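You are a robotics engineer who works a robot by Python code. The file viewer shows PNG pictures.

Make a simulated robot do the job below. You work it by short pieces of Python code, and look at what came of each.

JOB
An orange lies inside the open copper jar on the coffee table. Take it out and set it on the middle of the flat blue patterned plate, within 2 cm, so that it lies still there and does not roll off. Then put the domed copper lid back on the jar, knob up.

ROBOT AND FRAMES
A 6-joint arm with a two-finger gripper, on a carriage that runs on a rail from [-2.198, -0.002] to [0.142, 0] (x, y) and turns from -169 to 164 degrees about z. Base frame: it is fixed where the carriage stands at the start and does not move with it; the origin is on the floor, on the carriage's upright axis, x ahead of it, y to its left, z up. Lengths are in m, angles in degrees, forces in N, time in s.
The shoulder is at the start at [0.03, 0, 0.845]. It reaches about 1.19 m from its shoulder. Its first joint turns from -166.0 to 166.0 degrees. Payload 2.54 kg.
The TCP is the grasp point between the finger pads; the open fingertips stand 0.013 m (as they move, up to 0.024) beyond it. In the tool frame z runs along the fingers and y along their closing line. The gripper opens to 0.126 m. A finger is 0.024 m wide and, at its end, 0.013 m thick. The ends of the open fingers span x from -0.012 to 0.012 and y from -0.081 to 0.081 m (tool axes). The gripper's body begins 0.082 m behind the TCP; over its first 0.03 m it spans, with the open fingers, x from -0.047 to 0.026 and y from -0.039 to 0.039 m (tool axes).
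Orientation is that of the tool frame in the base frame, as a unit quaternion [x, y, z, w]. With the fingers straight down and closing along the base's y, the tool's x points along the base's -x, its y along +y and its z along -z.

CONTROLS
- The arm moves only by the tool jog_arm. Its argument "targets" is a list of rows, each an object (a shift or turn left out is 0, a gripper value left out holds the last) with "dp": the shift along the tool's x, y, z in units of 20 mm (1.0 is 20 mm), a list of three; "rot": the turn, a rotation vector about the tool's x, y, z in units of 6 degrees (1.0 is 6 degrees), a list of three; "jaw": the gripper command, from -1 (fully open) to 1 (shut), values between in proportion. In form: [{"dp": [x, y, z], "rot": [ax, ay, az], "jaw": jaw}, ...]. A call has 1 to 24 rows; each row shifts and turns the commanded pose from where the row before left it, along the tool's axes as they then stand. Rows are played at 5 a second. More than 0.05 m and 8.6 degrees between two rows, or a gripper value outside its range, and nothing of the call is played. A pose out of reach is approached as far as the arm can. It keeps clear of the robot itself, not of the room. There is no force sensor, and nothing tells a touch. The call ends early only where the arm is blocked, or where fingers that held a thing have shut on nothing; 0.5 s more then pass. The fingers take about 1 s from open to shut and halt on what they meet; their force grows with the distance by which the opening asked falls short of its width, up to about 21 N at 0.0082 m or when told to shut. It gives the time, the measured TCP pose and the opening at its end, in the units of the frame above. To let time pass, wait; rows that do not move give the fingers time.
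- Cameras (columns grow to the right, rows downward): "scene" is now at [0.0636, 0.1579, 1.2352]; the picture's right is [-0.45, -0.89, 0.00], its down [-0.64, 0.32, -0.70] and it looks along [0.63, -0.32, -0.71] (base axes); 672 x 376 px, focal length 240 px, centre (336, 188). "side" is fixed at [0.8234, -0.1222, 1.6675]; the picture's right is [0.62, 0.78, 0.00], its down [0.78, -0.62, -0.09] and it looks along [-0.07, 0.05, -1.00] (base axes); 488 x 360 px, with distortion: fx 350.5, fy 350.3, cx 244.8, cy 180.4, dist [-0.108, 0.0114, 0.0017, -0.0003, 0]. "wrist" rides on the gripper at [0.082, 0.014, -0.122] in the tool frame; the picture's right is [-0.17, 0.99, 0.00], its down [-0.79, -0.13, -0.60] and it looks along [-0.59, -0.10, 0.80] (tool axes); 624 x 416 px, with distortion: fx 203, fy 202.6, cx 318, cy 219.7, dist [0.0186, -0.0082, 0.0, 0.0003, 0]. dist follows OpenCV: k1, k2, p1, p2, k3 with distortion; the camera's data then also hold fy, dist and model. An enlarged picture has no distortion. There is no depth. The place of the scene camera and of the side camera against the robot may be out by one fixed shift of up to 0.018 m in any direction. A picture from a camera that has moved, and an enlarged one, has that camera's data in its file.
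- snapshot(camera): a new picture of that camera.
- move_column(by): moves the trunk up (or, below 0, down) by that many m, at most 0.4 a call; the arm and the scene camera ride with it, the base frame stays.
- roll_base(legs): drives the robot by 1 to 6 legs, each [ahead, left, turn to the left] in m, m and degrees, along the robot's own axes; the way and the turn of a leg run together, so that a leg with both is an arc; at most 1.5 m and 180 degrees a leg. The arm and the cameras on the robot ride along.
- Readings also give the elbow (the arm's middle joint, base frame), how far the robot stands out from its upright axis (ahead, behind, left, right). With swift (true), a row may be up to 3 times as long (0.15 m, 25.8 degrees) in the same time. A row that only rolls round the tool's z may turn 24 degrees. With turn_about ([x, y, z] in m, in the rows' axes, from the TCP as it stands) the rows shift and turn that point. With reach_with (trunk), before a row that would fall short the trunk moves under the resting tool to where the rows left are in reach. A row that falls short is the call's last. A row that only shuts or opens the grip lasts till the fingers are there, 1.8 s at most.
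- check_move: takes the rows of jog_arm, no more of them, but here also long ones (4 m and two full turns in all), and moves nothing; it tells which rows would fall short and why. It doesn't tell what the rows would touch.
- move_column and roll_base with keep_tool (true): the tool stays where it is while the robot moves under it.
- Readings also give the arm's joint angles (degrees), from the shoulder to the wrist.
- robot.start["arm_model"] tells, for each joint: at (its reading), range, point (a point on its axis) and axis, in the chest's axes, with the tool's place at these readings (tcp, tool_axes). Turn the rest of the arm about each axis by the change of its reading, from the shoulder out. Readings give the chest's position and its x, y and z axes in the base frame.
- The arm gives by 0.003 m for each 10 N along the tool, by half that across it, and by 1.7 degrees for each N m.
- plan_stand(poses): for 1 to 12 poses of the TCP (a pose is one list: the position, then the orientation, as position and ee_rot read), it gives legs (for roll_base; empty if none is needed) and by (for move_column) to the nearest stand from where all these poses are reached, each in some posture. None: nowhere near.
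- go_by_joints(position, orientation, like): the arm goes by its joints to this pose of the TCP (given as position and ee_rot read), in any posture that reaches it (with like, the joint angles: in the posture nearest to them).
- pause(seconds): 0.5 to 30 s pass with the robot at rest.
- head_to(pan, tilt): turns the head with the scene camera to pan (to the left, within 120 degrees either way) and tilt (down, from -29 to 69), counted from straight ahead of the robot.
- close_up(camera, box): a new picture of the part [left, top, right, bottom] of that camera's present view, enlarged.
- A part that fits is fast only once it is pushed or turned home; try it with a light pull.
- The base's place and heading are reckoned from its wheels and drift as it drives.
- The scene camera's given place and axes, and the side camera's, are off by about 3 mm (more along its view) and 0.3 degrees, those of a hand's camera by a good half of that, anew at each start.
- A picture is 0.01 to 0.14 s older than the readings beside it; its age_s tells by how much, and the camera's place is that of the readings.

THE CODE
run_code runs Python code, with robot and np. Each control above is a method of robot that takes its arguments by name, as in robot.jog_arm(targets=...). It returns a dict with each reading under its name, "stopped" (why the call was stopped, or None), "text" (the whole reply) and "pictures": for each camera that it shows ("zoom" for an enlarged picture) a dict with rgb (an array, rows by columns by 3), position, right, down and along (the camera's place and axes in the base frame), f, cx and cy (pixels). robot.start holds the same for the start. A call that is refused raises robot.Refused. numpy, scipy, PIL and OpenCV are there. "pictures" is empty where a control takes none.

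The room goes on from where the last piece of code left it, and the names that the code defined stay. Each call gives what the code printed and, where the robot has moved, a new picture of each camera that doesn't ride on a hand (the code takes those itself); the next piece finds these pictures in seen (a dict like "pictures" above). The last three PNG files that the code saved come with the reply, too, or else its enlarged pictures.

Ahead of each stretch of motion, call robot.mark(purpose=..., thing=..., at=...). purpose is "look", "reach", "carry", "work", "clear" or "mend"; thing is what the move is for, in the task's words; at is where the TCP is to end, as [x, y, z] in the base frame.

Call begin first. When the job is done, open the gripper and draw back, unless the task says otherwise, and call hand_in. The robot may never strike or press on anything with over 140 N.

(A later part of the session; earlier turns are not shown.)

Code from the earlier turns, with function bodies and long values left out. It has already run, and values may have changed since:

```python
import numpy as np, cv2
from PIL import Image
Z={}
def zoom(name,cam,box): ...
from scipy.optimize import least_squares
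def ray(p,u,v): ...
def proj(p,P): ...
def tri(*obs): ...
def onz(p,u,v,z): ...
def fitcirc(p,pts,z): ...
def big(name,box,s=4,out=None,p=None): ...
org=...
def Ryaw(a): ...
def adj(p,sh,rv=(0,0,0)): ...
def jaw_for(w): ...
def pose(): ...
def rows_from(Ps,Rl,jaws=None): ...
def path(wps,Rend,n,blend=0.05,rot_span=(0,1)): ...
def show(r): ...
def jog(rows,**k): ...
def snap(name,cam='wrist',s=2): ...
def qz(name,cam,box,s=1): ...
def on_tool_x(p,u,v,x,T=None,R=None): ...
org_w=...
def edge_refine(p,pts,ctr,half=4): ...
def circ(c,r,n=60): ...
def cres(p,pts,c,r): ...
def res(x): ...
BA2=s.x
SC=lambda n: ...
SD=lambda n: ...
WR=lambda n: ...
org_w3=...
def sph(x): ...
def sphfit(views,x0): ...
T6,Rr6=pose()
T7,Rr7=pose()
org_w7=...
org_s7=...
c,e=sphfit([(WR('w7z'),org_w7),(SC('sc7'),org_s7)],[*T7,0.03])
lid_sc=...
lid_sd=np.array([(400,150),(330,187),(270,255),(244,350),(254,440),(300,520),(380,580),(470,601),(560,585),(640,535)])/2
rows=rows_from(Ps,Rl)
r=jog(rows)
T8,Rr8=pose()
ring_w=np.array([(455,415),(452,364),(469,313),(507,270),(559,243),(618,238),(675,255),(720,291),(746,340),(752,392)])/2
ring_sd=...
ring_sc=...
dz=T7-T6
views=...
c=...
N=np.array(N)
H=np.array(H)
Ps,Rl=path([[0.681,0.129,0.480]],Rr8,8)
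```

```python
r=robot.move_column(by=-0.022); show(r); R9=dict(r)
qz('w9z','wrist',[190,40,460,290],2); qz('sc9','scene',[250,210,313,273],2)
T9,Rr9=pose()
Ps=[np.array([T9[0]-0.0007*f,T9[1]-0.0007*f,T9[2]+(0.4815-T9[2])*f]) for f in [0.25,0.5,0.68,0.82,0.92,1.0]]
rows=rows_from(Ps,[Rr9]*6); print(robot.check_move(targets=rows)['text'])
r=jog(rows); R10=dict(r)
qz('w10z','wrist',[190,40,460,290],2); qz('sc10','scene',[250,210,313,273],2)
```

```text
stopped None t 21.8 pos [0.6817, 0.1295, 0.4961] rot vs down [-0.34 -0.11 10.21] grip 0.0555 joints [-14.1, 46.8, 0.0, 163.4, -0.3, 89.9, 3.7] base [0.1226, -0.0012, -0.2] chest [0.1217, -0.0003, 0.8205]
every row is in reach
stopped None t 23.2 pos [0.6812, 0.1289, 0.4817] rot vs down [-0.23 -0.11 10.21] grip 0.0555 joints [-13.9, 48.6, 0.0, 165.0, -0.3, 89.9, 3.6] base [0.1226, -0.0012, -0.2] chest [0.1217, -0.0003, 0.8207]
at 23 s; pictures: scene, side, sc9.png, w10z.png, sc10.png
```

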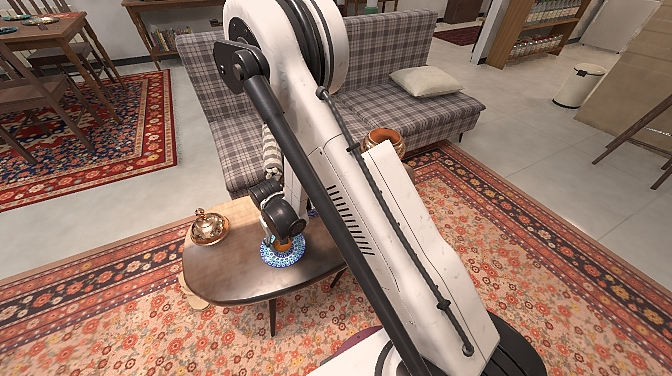

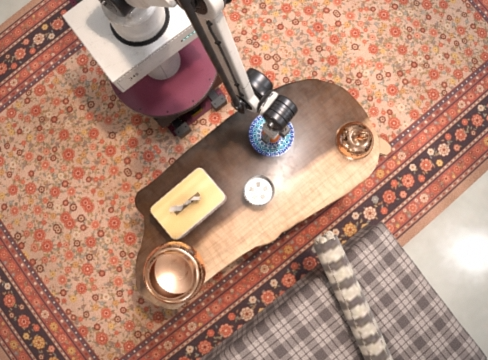

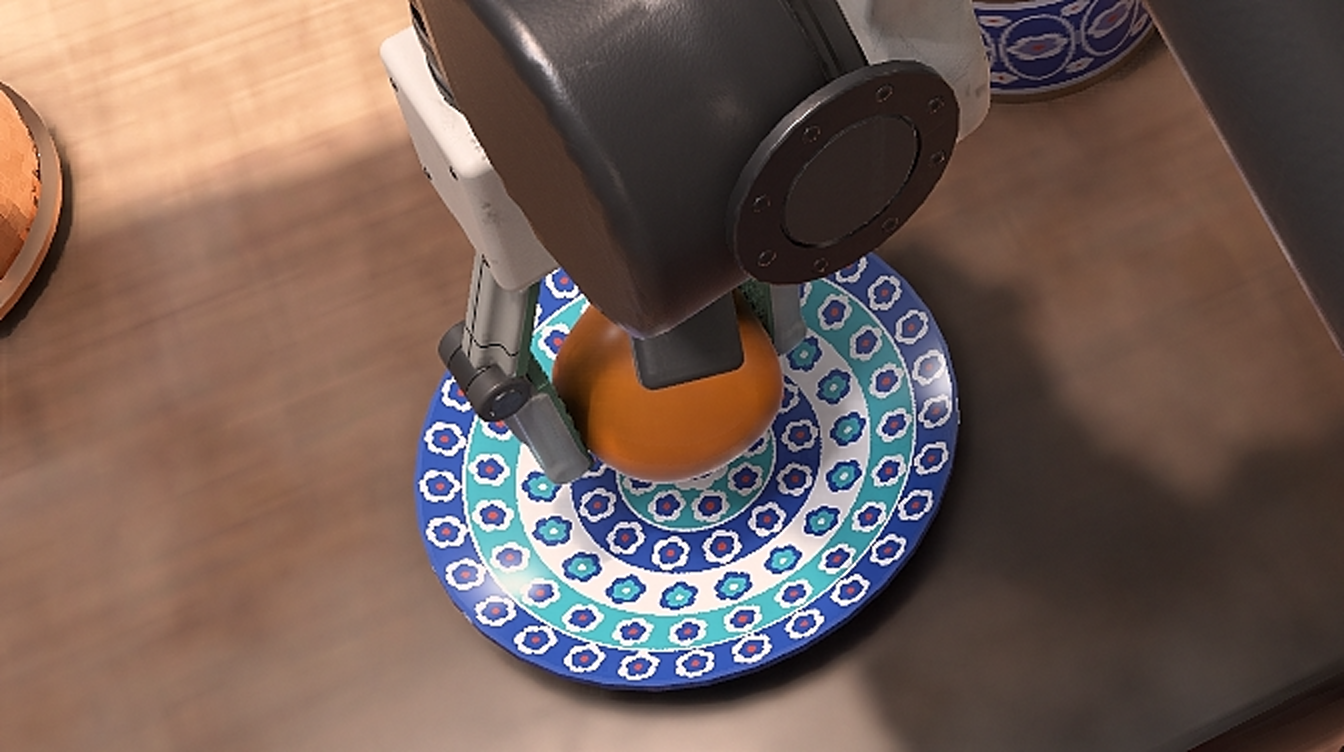

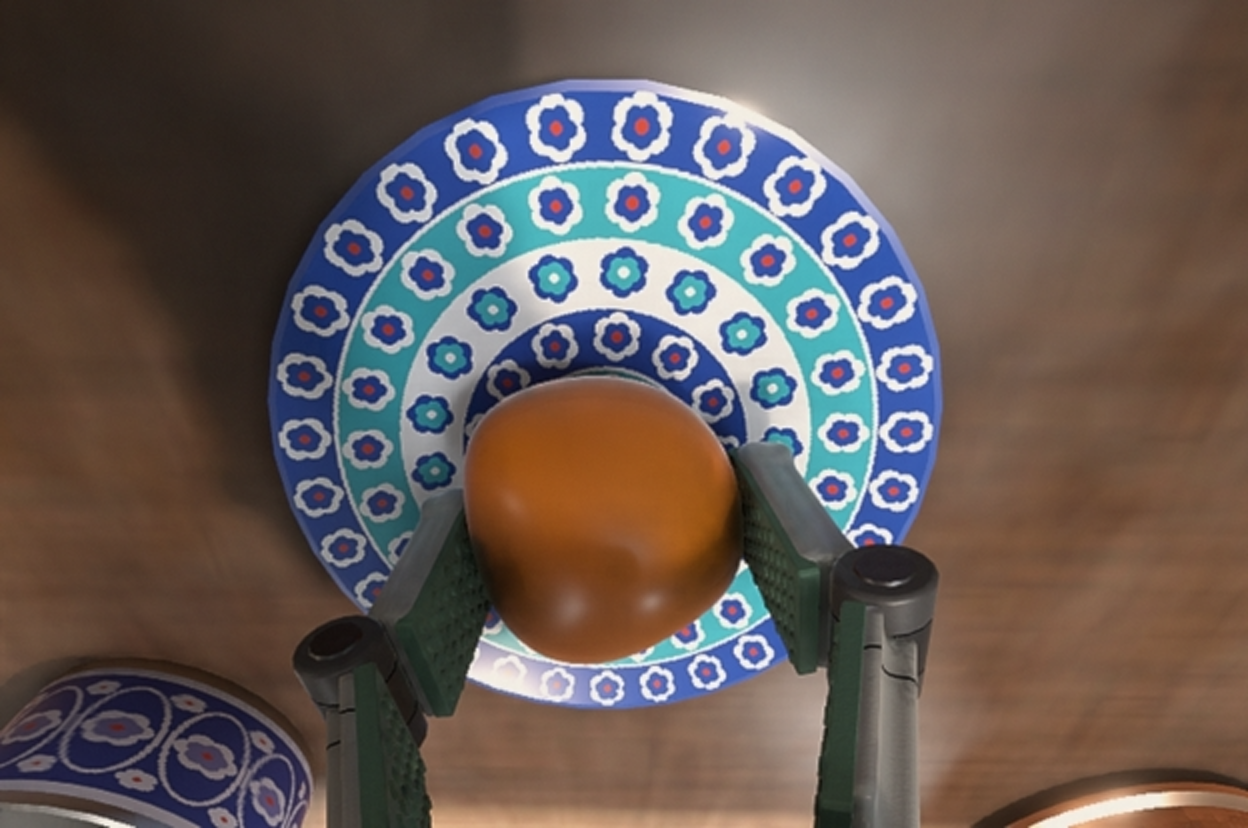

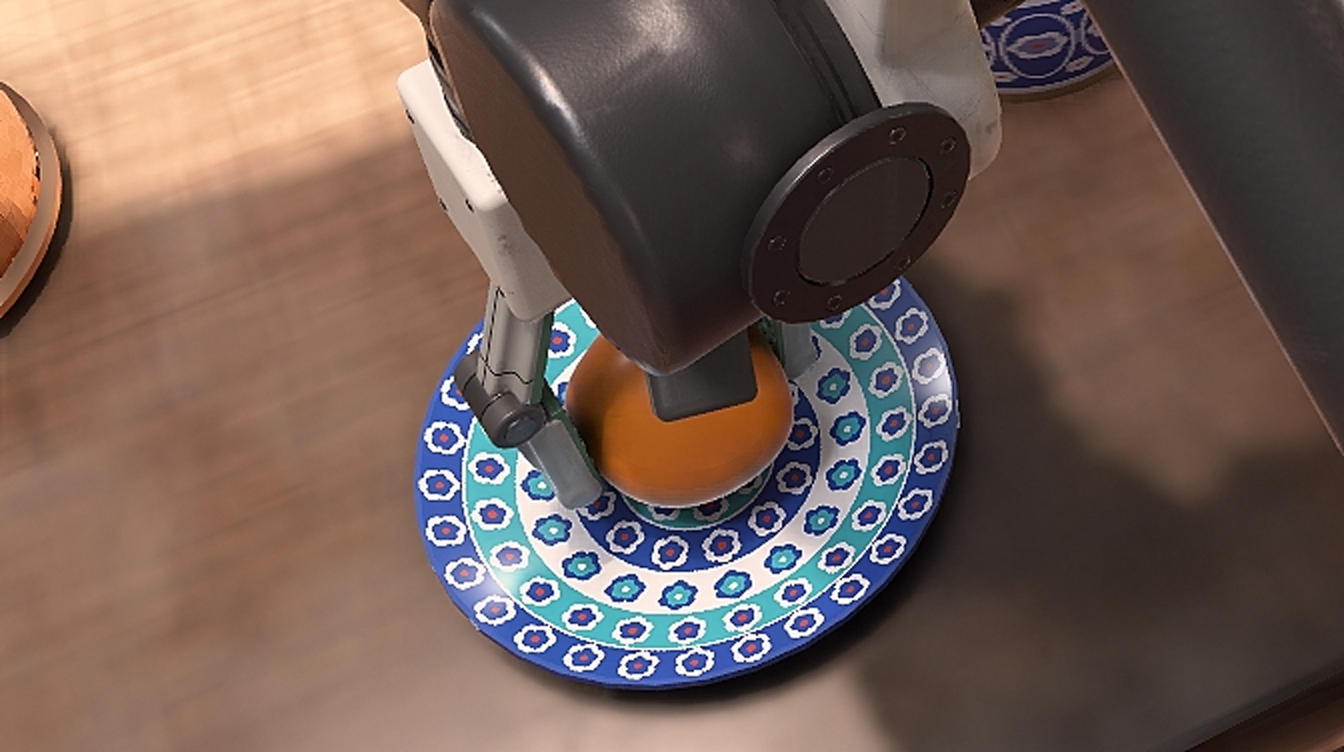

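```python
def shift(a,b,box):
    l,t,r_,b_=box; A=cv2.cvtColor(Z[a]['rgb'],cv2.COLOR_RGB2GRAY)[t:b_,l:r_].astype(np.float32); B=cv2.cvtColor(Z[b]['rgb'],cv2.COLOR_RGB2GRAY)[t:b_,l:r_].astype(np.float32)
    return np.round(cv2.phaseCorrelate(A,B,cv2.createHanningWindow(A.shape[::-1],cv2.CV_32F))[0],2)
def track(a,b,pts):
    A=cv2.cvtColor(Z[a]['rgb'],cv2.COLOR_RGB2GRAY);B=cv2.cvtColor(Z[b]['rgb'],cv2.COLOR_RGB2GRAY)
    q,st,_=cv2.calcOpticalFlowPyrLK(A,B,pts.astype(np.float32).reshape(-1,1,2),None,winSize=(21,21),maxLevel=2); return q.reshape(-1,2).astype(float)
ring10=np.array([(305,439),(304,376),(320,311),(354,248),(407,193),(476,151),(556,128),(642,127),(724,147),(795,187),(850,241),(887,303),(905,368),(906,432),(894,491),(319,496)])/2
def rad(n,pts): return fitcirc(adj(Z['w10z'],BA2[19:22],BA2[22:25]),pts,0.448)
def radp(pts):
    p=WR('w10z');P=np.array([onz(p,u,v,0.448)[:2] for u,v in pts]); s=least_squares(lambda a:np.linalg.norm(P-a[:2],axis=1)-a[2],np.r_[P.mean(0),0.05]); return s.x[2]
h10=Z['w10z']['position'][2]-0.448
print('height change 9->10',h10-h10*radp(ring10)/radp(track('w10z','w9z',ring10)))
T10,Rr10=pose()
r=jog(rows_from([T10-[0,0,0.0015],T10-[0,0,0.003]],[Rr10]*2)); R11=dict(r)
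qz('w11z','wrist',[190,40,460,290],2)
print('height change 10->11',h10*radp(ring10)/radp(track('w10z','w11z',ring10))-h10)
print('orange shift',shift('w9z','w10z',(255,270,355,320)),shift('w10z','w11z',(255,270,355,320)))
```

```text
height change 9->10 -0.012414327136510445
stopped None t 24.0 pos [0.6797, 0.1275, 0.4782] rot vs down [-0.34 -0.11 10.21] grip 0.0555 joints [-13.9, 49.2, 0.0, 165.3, -0.3, 89.9, 3.6] base [0.1226, -0.0012, -0.2] chest [0.1217, -0.0003, 0.8207]
height change 10->11 -0.0035861565136330043
orange shift [ 0.05 -0.76] [-0.24  0.31]
at 24 s; pictures: scene, side, w11z.png
```

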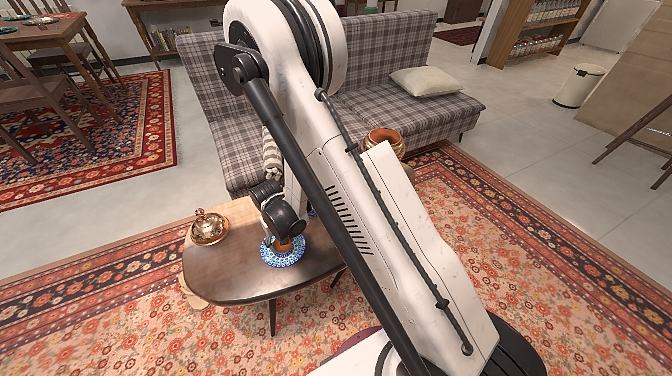

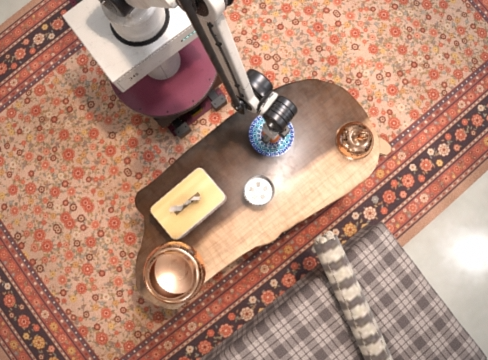

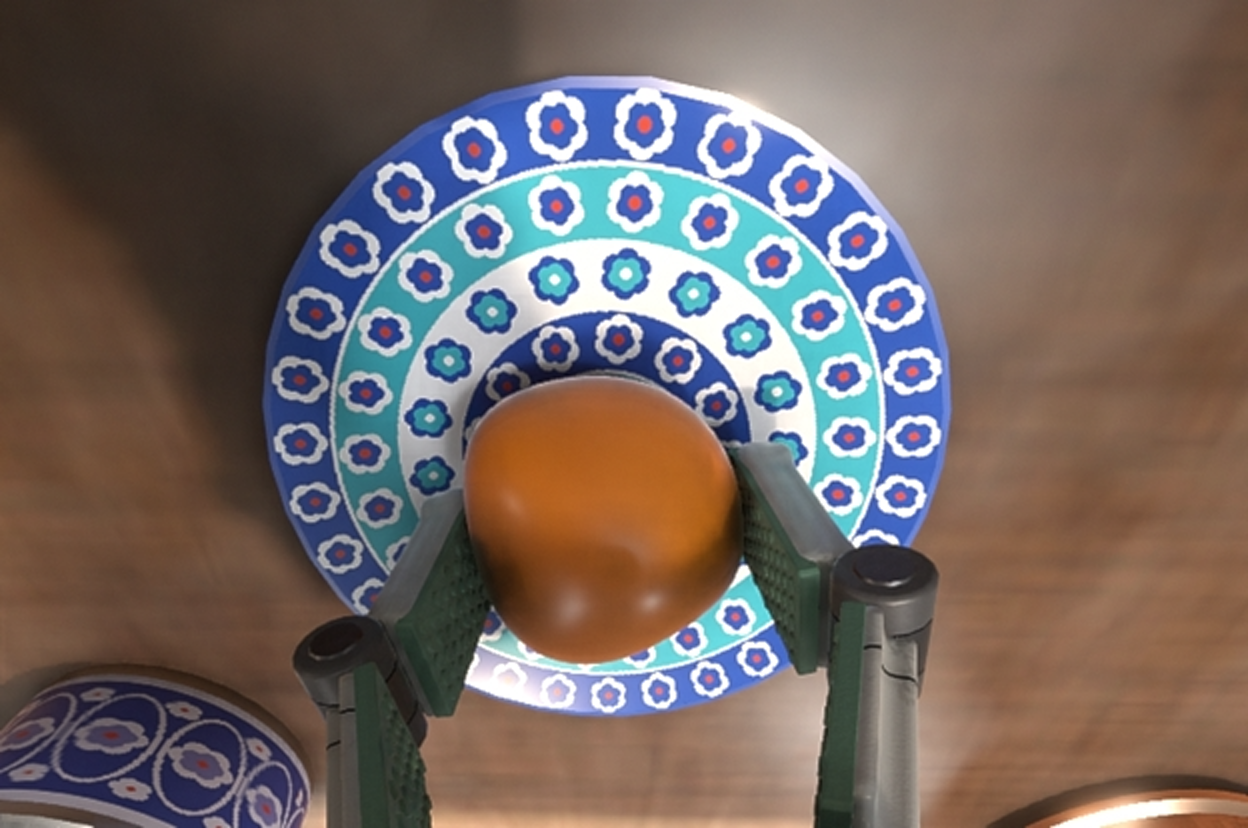

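```python
crops=[]
for n in ['w9z','w10z','w11z']:
    a=Z[n]['rgb'].astype(float); 
    def hl(l,t,r_,b_):
        g=cv2.GaussianBlur(a[t:b_,l:r_,2],(0,0),1.5); g=np.clip(g-(g.max()*0.8),0,None); yy,xx=np.mgrid[t:b_,l:r_]; return np.round([(g*xx).sum()/g.sum(),(g*yy).sum()/g.sum()],2)
    print(n,hl(272,290,300,316),hl(312,290,338,312))
    crops.append(cv2.resize(Z[n]['rgb'][175:345,225:385],None,fx=3,fy=3,interpolation=cv2.INTER_CUBIC))
Image.fromarray(np.hstack(crops)).save('cmp.png')
T11,Rr11=pose(); print(robot.check_move(targets=rows_from([T11-[0,0,0.002*i] for i in range(1,7)],[Rr11]*6))['text'])
```

```text
w9z [285.56 303.84] [325.22 300.76]
w10z [285.69 303.72] [325.13 300.71]
w11z [285.66 303.79] [325.16 300.68]
every row is in reach
at 24 s; pictures: scene, side, cmp.png
```

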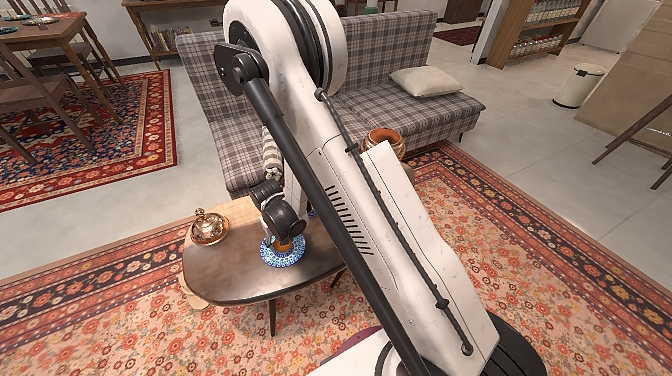

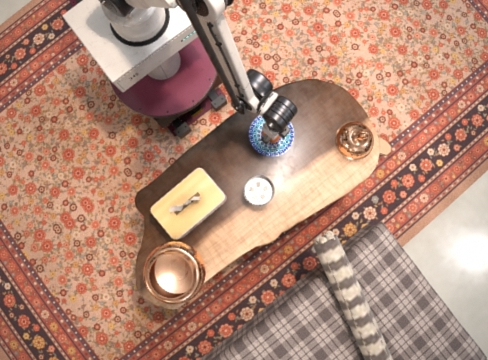

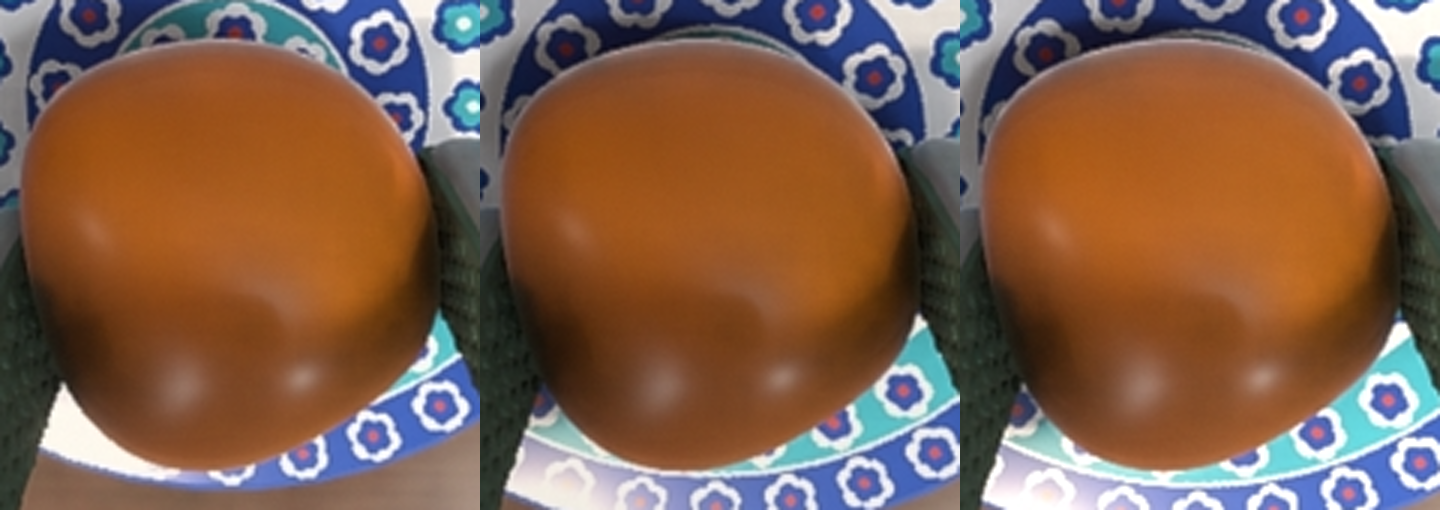

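```python
def hls(n):
    a=Z[n]['rgb'].astype(float)
    def hl(l,t,r_,b_):
        g=cv2.GaussianBlur(a[t:b_,l:r_,2],(0,0),1.5); g=np.clip(g-(g.max()*0.8),0,None); yy,xx=np.mgrid[t:b_,l:r_]; return np.round([(g*xx).sum()/g.sum(),(g*yy).sum()/g.sum()],2)
    return hl(272,290,300,316),hl(312,290,338,312)
r=jog(rows_from([T11-[0,0,0.002],T11-[0,0,0.0035]],[Rr11]*2)); R12=dict(r)
qz('w12z','wrist',[190,40,460,290],2); qz('sc12','scene',[250,210,313,273],2)
print('height change 10->12',h10*radp(ring10)/radp(track('w10z','w12z',ring10))-h10, hls('w12z'))
```

```text
stopped None t 24.6 pos [0.6814, 0.1279, 0.4759] rot vs down [-0.34 -0.11 10.1 ] grip 0.0555 joints [-14.0, 49.6, 0.0, 165.6, -0.4, 89.9, 3.7] base [0.1226, -0.0012, -0.2] chest [0.1216, -0.0004, 0.8208]
height change 10->12 -0.006763936070697085 (array([285.7 , 303.67]), array([325.18, 300.68]))
at 25 s; pictures: scene, side, w12z.png, sc12.png
```

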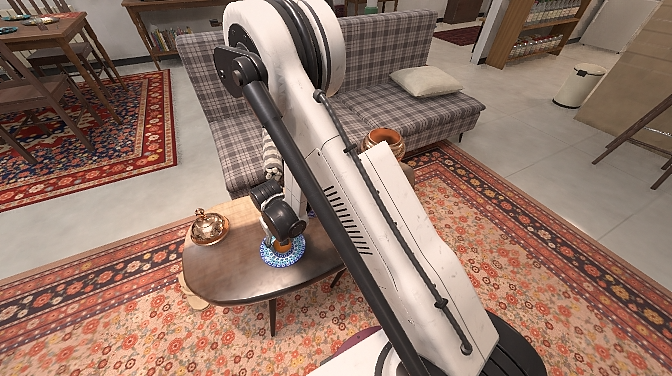

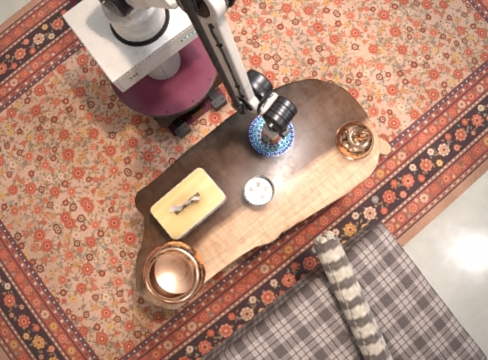

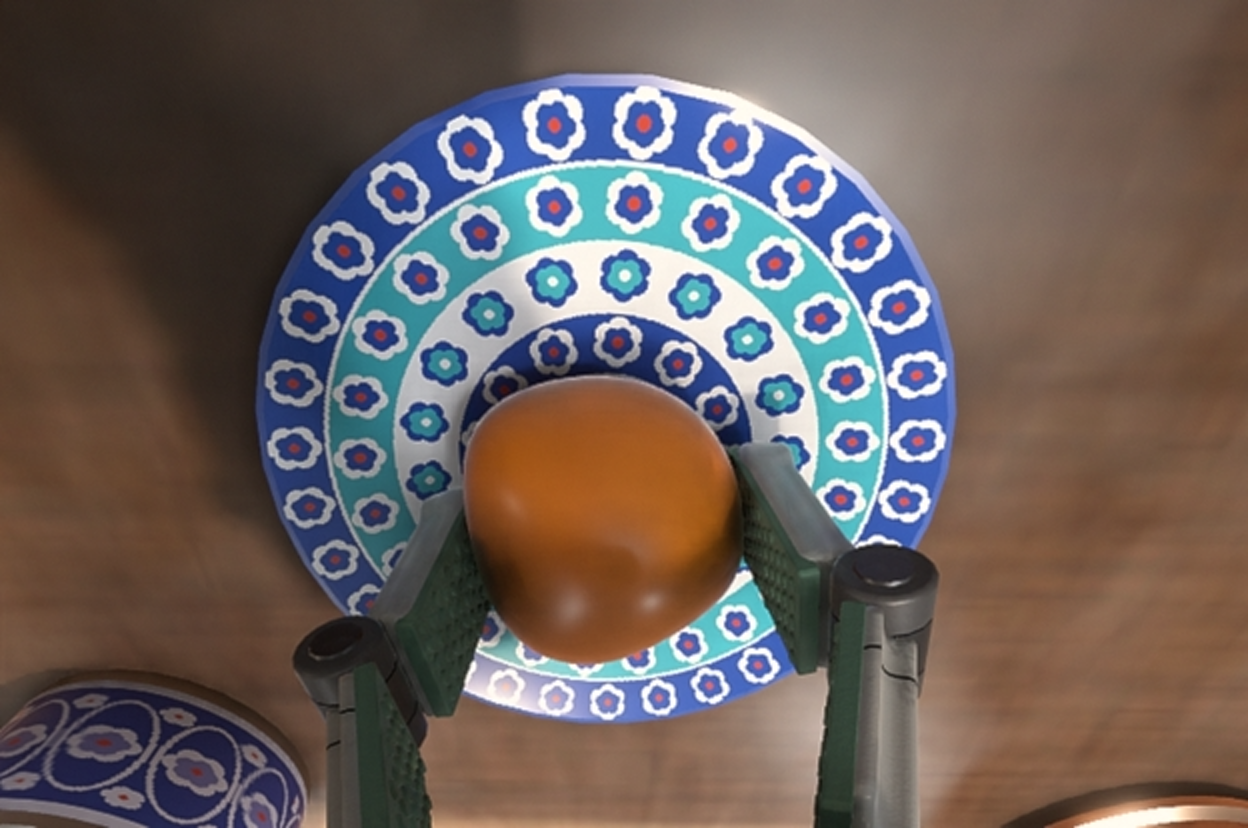

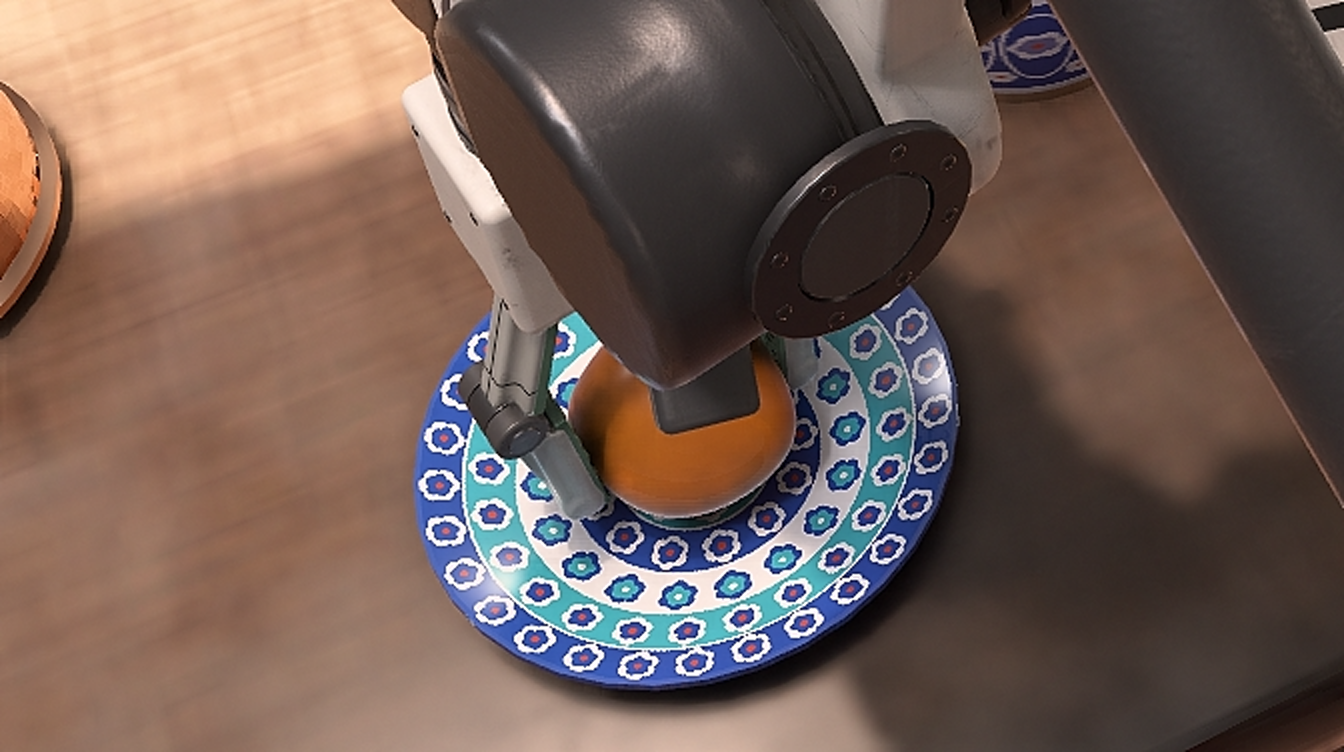

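```python
T12,Rr12=pose()
r=jog(rows_from([T12-[0,0,0.002],T12-[0,0,0.004]],[Rr12]*2)); R13=dict(r)
qz('w13z','wrist',[190,40,460,290],2)
print('height change 10->13',h10*radp(ring10)/radp(track('w12z','w13z',track('w10z','w12z',ring10)))-h10, hls('w13z'))
```

```text
stopped None t 25.2 pos [0.6813, 0.128, 0.4758] rot vs down [-0.34 -0.11 10.21] grip 0.0555 joints [-14.0, 49.6, 0.0, 165.6, -0.3, 89.9, 3.7] base [0.1226, -0.0012, -0.2] chest [0.1213, -0.0004, 0.8209]
height change 10->13 -0.006838652330978551 (array([285.84, 303.73]), array([325.22, 300.69]))
at 25 s; pictures: scene, side, w13z.png
```

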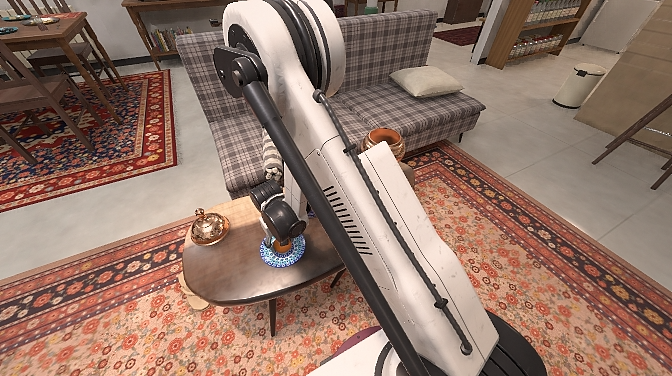

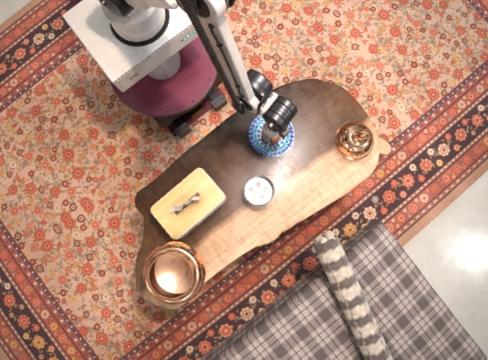

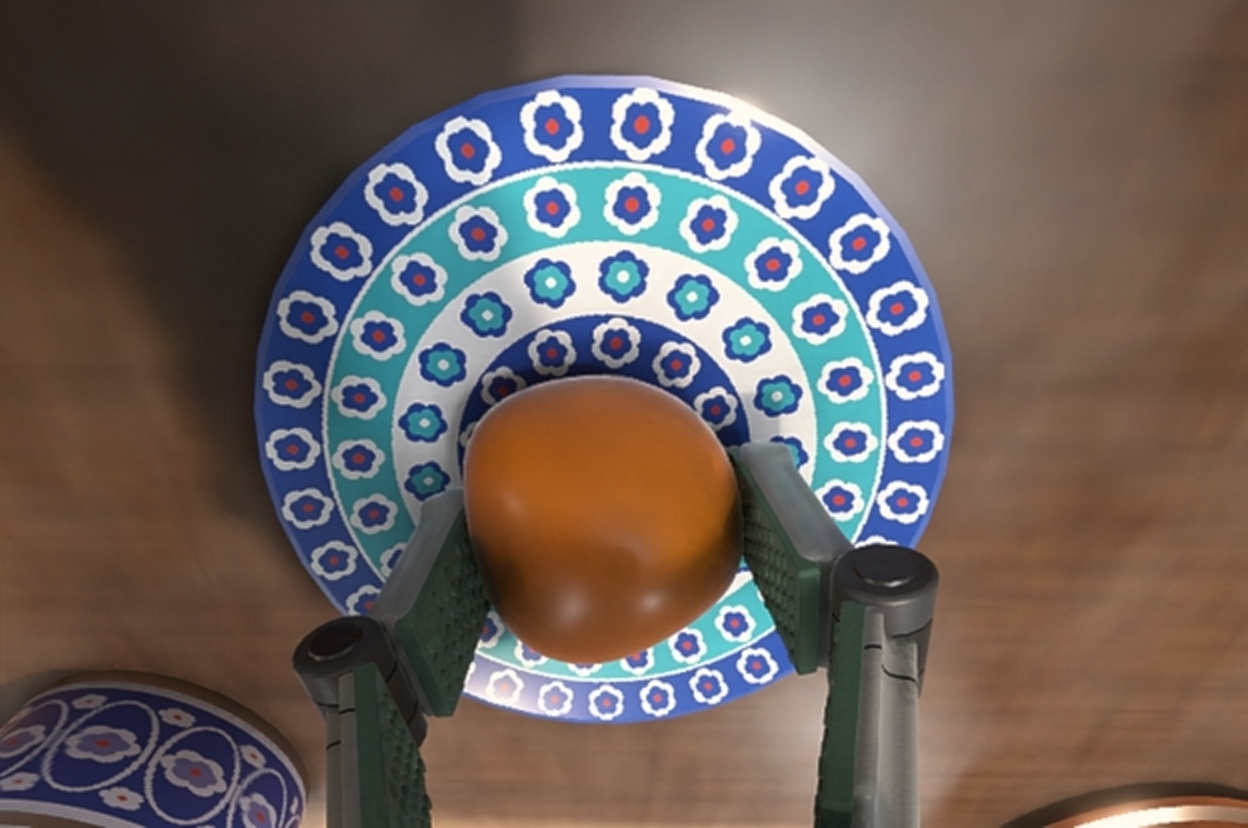

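```python
T13,Rr13=pose()
robot.mark(purpose='clear',thing='orange',at=[0.681,0.128,0.56])
r=jog(rows_from([T13+[0,0,z] for z in [0.001,0.002,0.0025,0.003,0.004]],[Rr13]*5,[jaw_for(w) for w in [0.055,0.060,0.066,0.074,0.084]])); R14=dict(r)
qz('w14z','wrist',[190,40,460,290],2); qz('sc14','scene',[250,210,313,273],2)
```

```text
stopped None t 26.7 pos [0.6807, 0.1293, 0.4747] rot vs down [-0.34 -0.11 10.1 ] grip 0.0822 joints [-14.0, 49.6, 0.0, 165.7, -0.3, 89.9, 3.7] base [0.1226, -0.0012, -0.2] chest [0.1217, -0.0003, 0.8207]
at 27 s; pictures: scene, side, w14z.png, sc14.png
```

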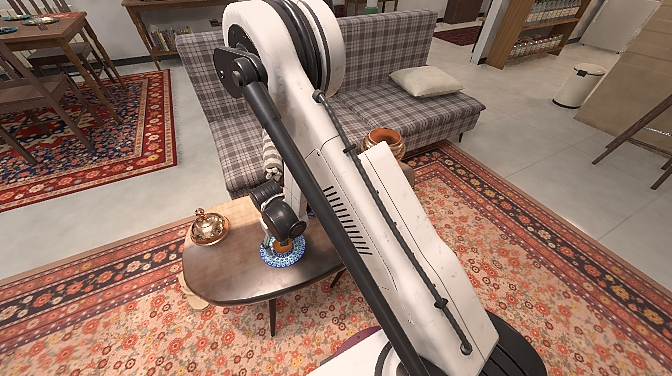

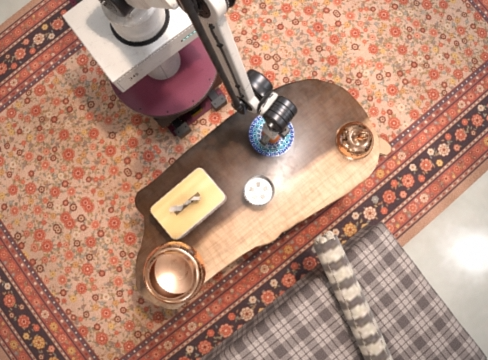

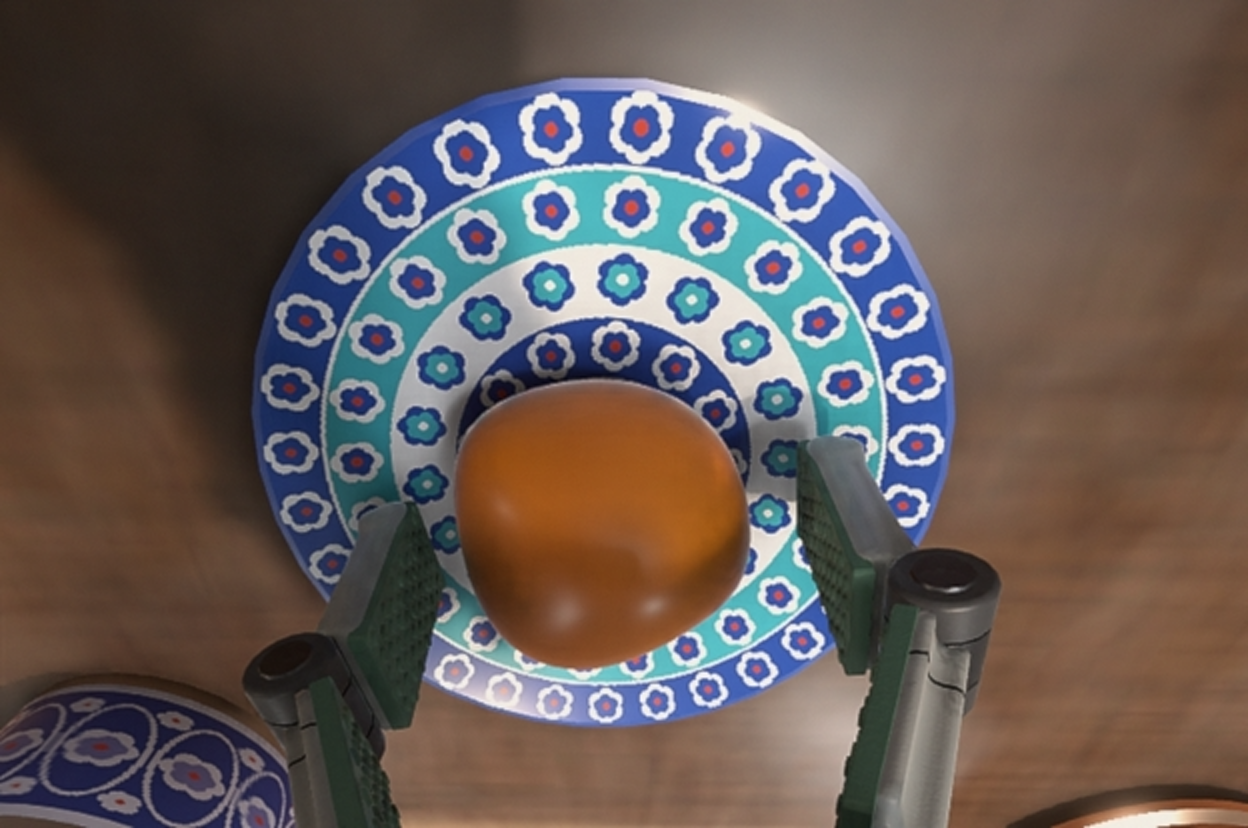

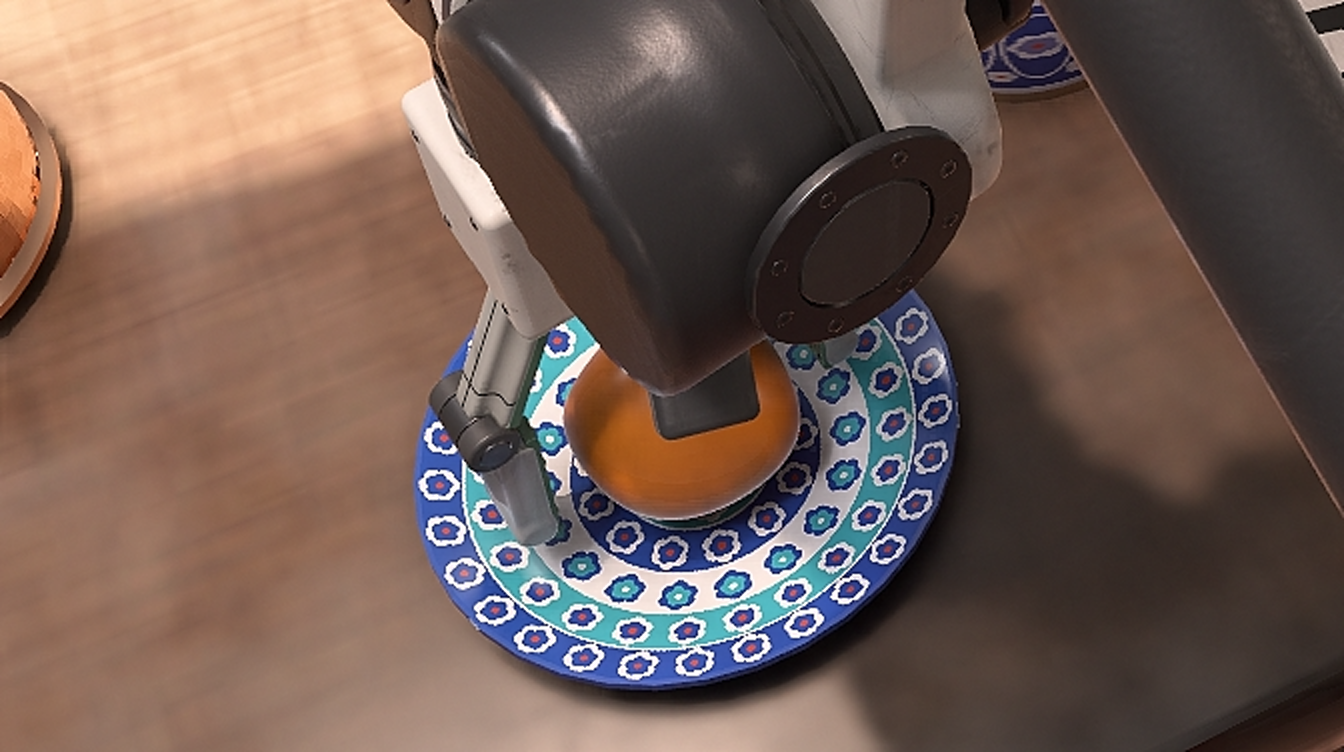

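```python
T14,Rr14=pose()
robot.mark(purpose='reach',thing='domed copper lid',at=[0.878,0.3475,0.554])
n=17
Ps,Rl=path([[T14[0],T14[1],0.60],[0.878,0.3475,0.655],[0.878,0.3475,0.61]],Ryaw(10),n,blend=0.06)
jaws=[jaw_for(0.084 if i<7 else max(0.06,0.084-0.006*(i-6))) for i in range(n)]
rows=rows_from(Ps,Rl,jaws); t=robot.check_move(targets=rows)['text']; print(t,Ps[:8])
if t.startswith('every'):
    r=jog(rows); R15=dict(r)
    qz('w15z','wrist',[190,50,460,290],2); qz('sc15','scene',[165,180,243,258],2); qz('sd15','side',[320,95,400,175],2)
```

```text
every row is in reach [[0.6807 0.1293 0.4787]
 [0.6807 0.1293 0.4908]
 [0.6807 0.1293 0.5109]
 [0.6807 0.1293 0.539 ]
 [0.6846 0.1336 0.5724]
 [0.6987 0.1493 0.5985]
 [0.7199 0.1727 0.6109]
 [0.7424 0.1976 0.6172]]
stopped None t 30.5 pos [0.8778, 0.3461, 0.6103] rot vs down [0.23 0.11 9.76] grip 0.0585 joints [-25.7, 54.5, 0.0, 124.7, 0.2, 90.0, 15.7] base [0.1226, -0.0012, -0.2] chest [0.1217, -0.0003, 0.8207]
at 30 s; pictures: scene, side, w15z.png, sc15.png, sd15.png
```

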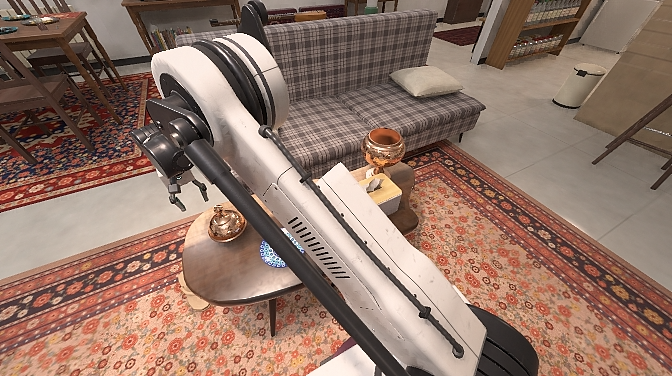

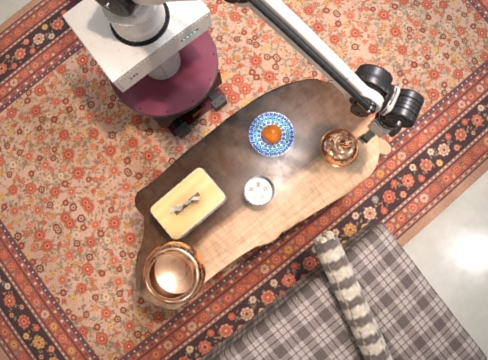

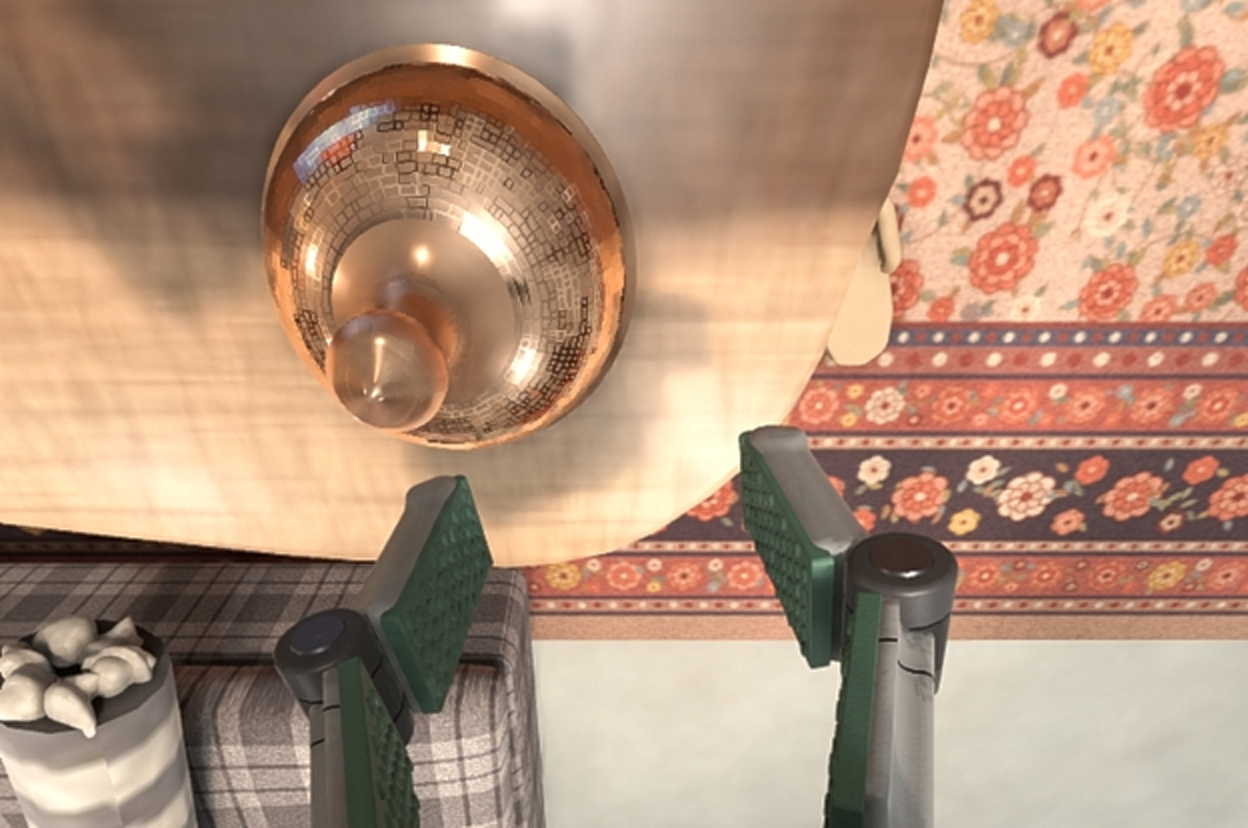

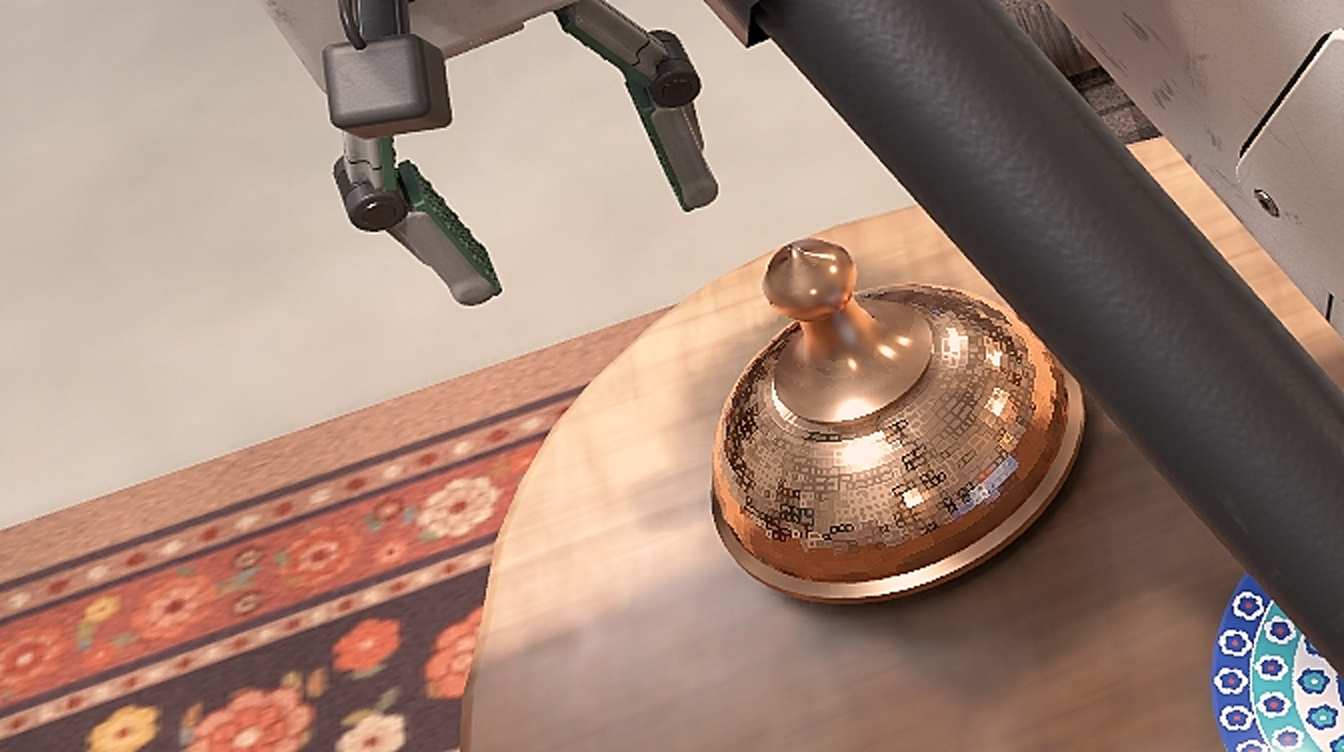

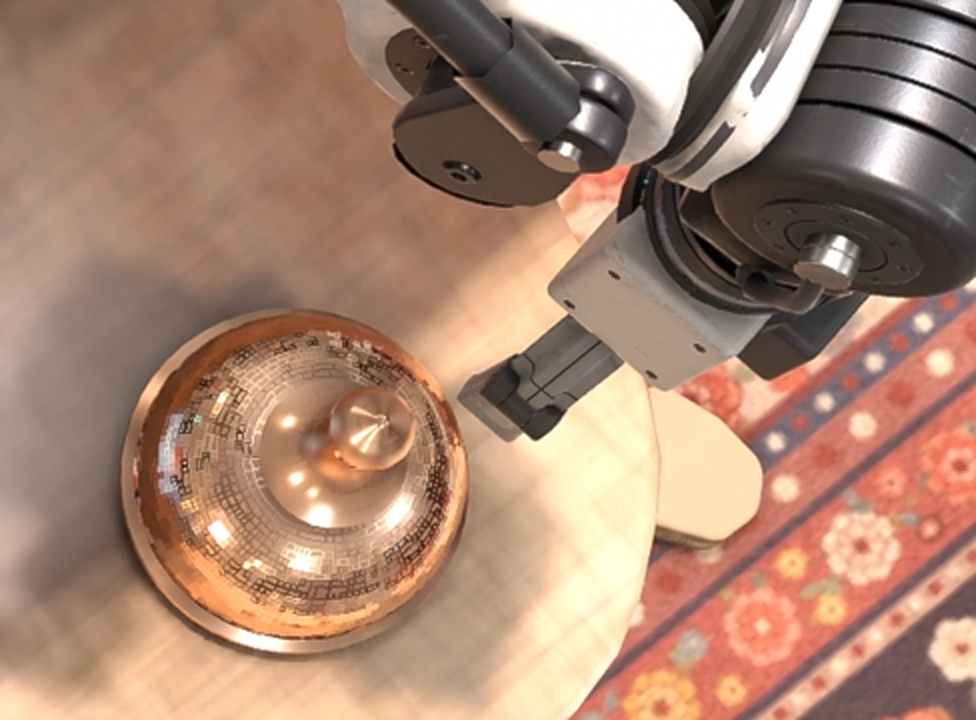

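```python
T15,Rr15=pose(); print('cam in tool',Rr15.inv().apply(Z['w15z']['position']-T15))
print('ball',tri((SC('sc15'),810/2,280/2),(SD('sd15'),372/2,428/2)),tri((SC('sc15'),810/2,280/2),(SD('sd15'),372/2,428/2),(WR('w15z'),388/2,371/2)))
print('tip',tri((SC('sc15'),794/2,247/2),(SD('sd15'),384/2,419/2)))
for z in [0.54,0.545,0.55]: print('wrist ball',onz(WR('w15z'),388/2,371/2,z))
lid_w=np.array([(262,210),(275,140),(315,85),(370,53),(435,43),(500,60),(565,105),(615,180),(635,260),(622,340),(585,400)])/2
for z in [0.435,0.44,0.445]: print(z,fitcirc(WR('w15z'),lid_w,z))
print('knuckles',on_tool_x(WR('w15z'),902/2,556/2,0.0126),on_tool_x(WR('w15z'),318/2,633/2,0.0126))
print('ball dia',np.linalg.norm(onz(WR('w15z'),328/2,371/2,0.548)-onz(WR('w15z'),448/2,371/2,0.548)))
p=snap('sd15full','side'); a=robot.start['pictures']['side']['rgb']
Image.fromarray(cv2.resize(np.hstack([a[60:320,120:410],p['rgb'][60:320,120:410]]),None,fx=2.4,fy=2.4,interpolation=cv2.INTER_CUBIC)).save('cmp.png')
qz('sd15p','side',[242,104,302,164]); qz('sd15j','side',[146,243,206,303],2)
```

```text
cam in tool [ 0.0829  0.015  -0.1217]
ball (array([0.8645, 0.2877, 0.5496]), [0.0011, 0.0011]) (array([0.8648, 0.2884, 0.5484]), [0.0016, 0.0008, 0.0008])
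tip (array([0.8641, 0.2868, 0.5681]), [0.0008, 0.0008])
wrist ball [0.8676 0.2867 0.54  ]
wrist ball [0.8658 0.2882 0.545 ]
wrist ball [0.864  0.2897 0.55  ]
0.435 (array([0.867 , 0.2869, 0.073 ]), np.float64(0.0007))
0.44 (array([0.8659, 0.2878, 0.0718]), np.float64(0.0007))
0.445 (array([0.8647, 0.2888, 0.0705]), np.float64(0.0006))
knuckles [ 0.0126  0.0473 -0.0349] [ 0.0126 -0.0451 -0.0349]
ball dia 0.03192737495455002
at 30 s; pictures: cmp.png, sd15p.png, sd15j.png
```

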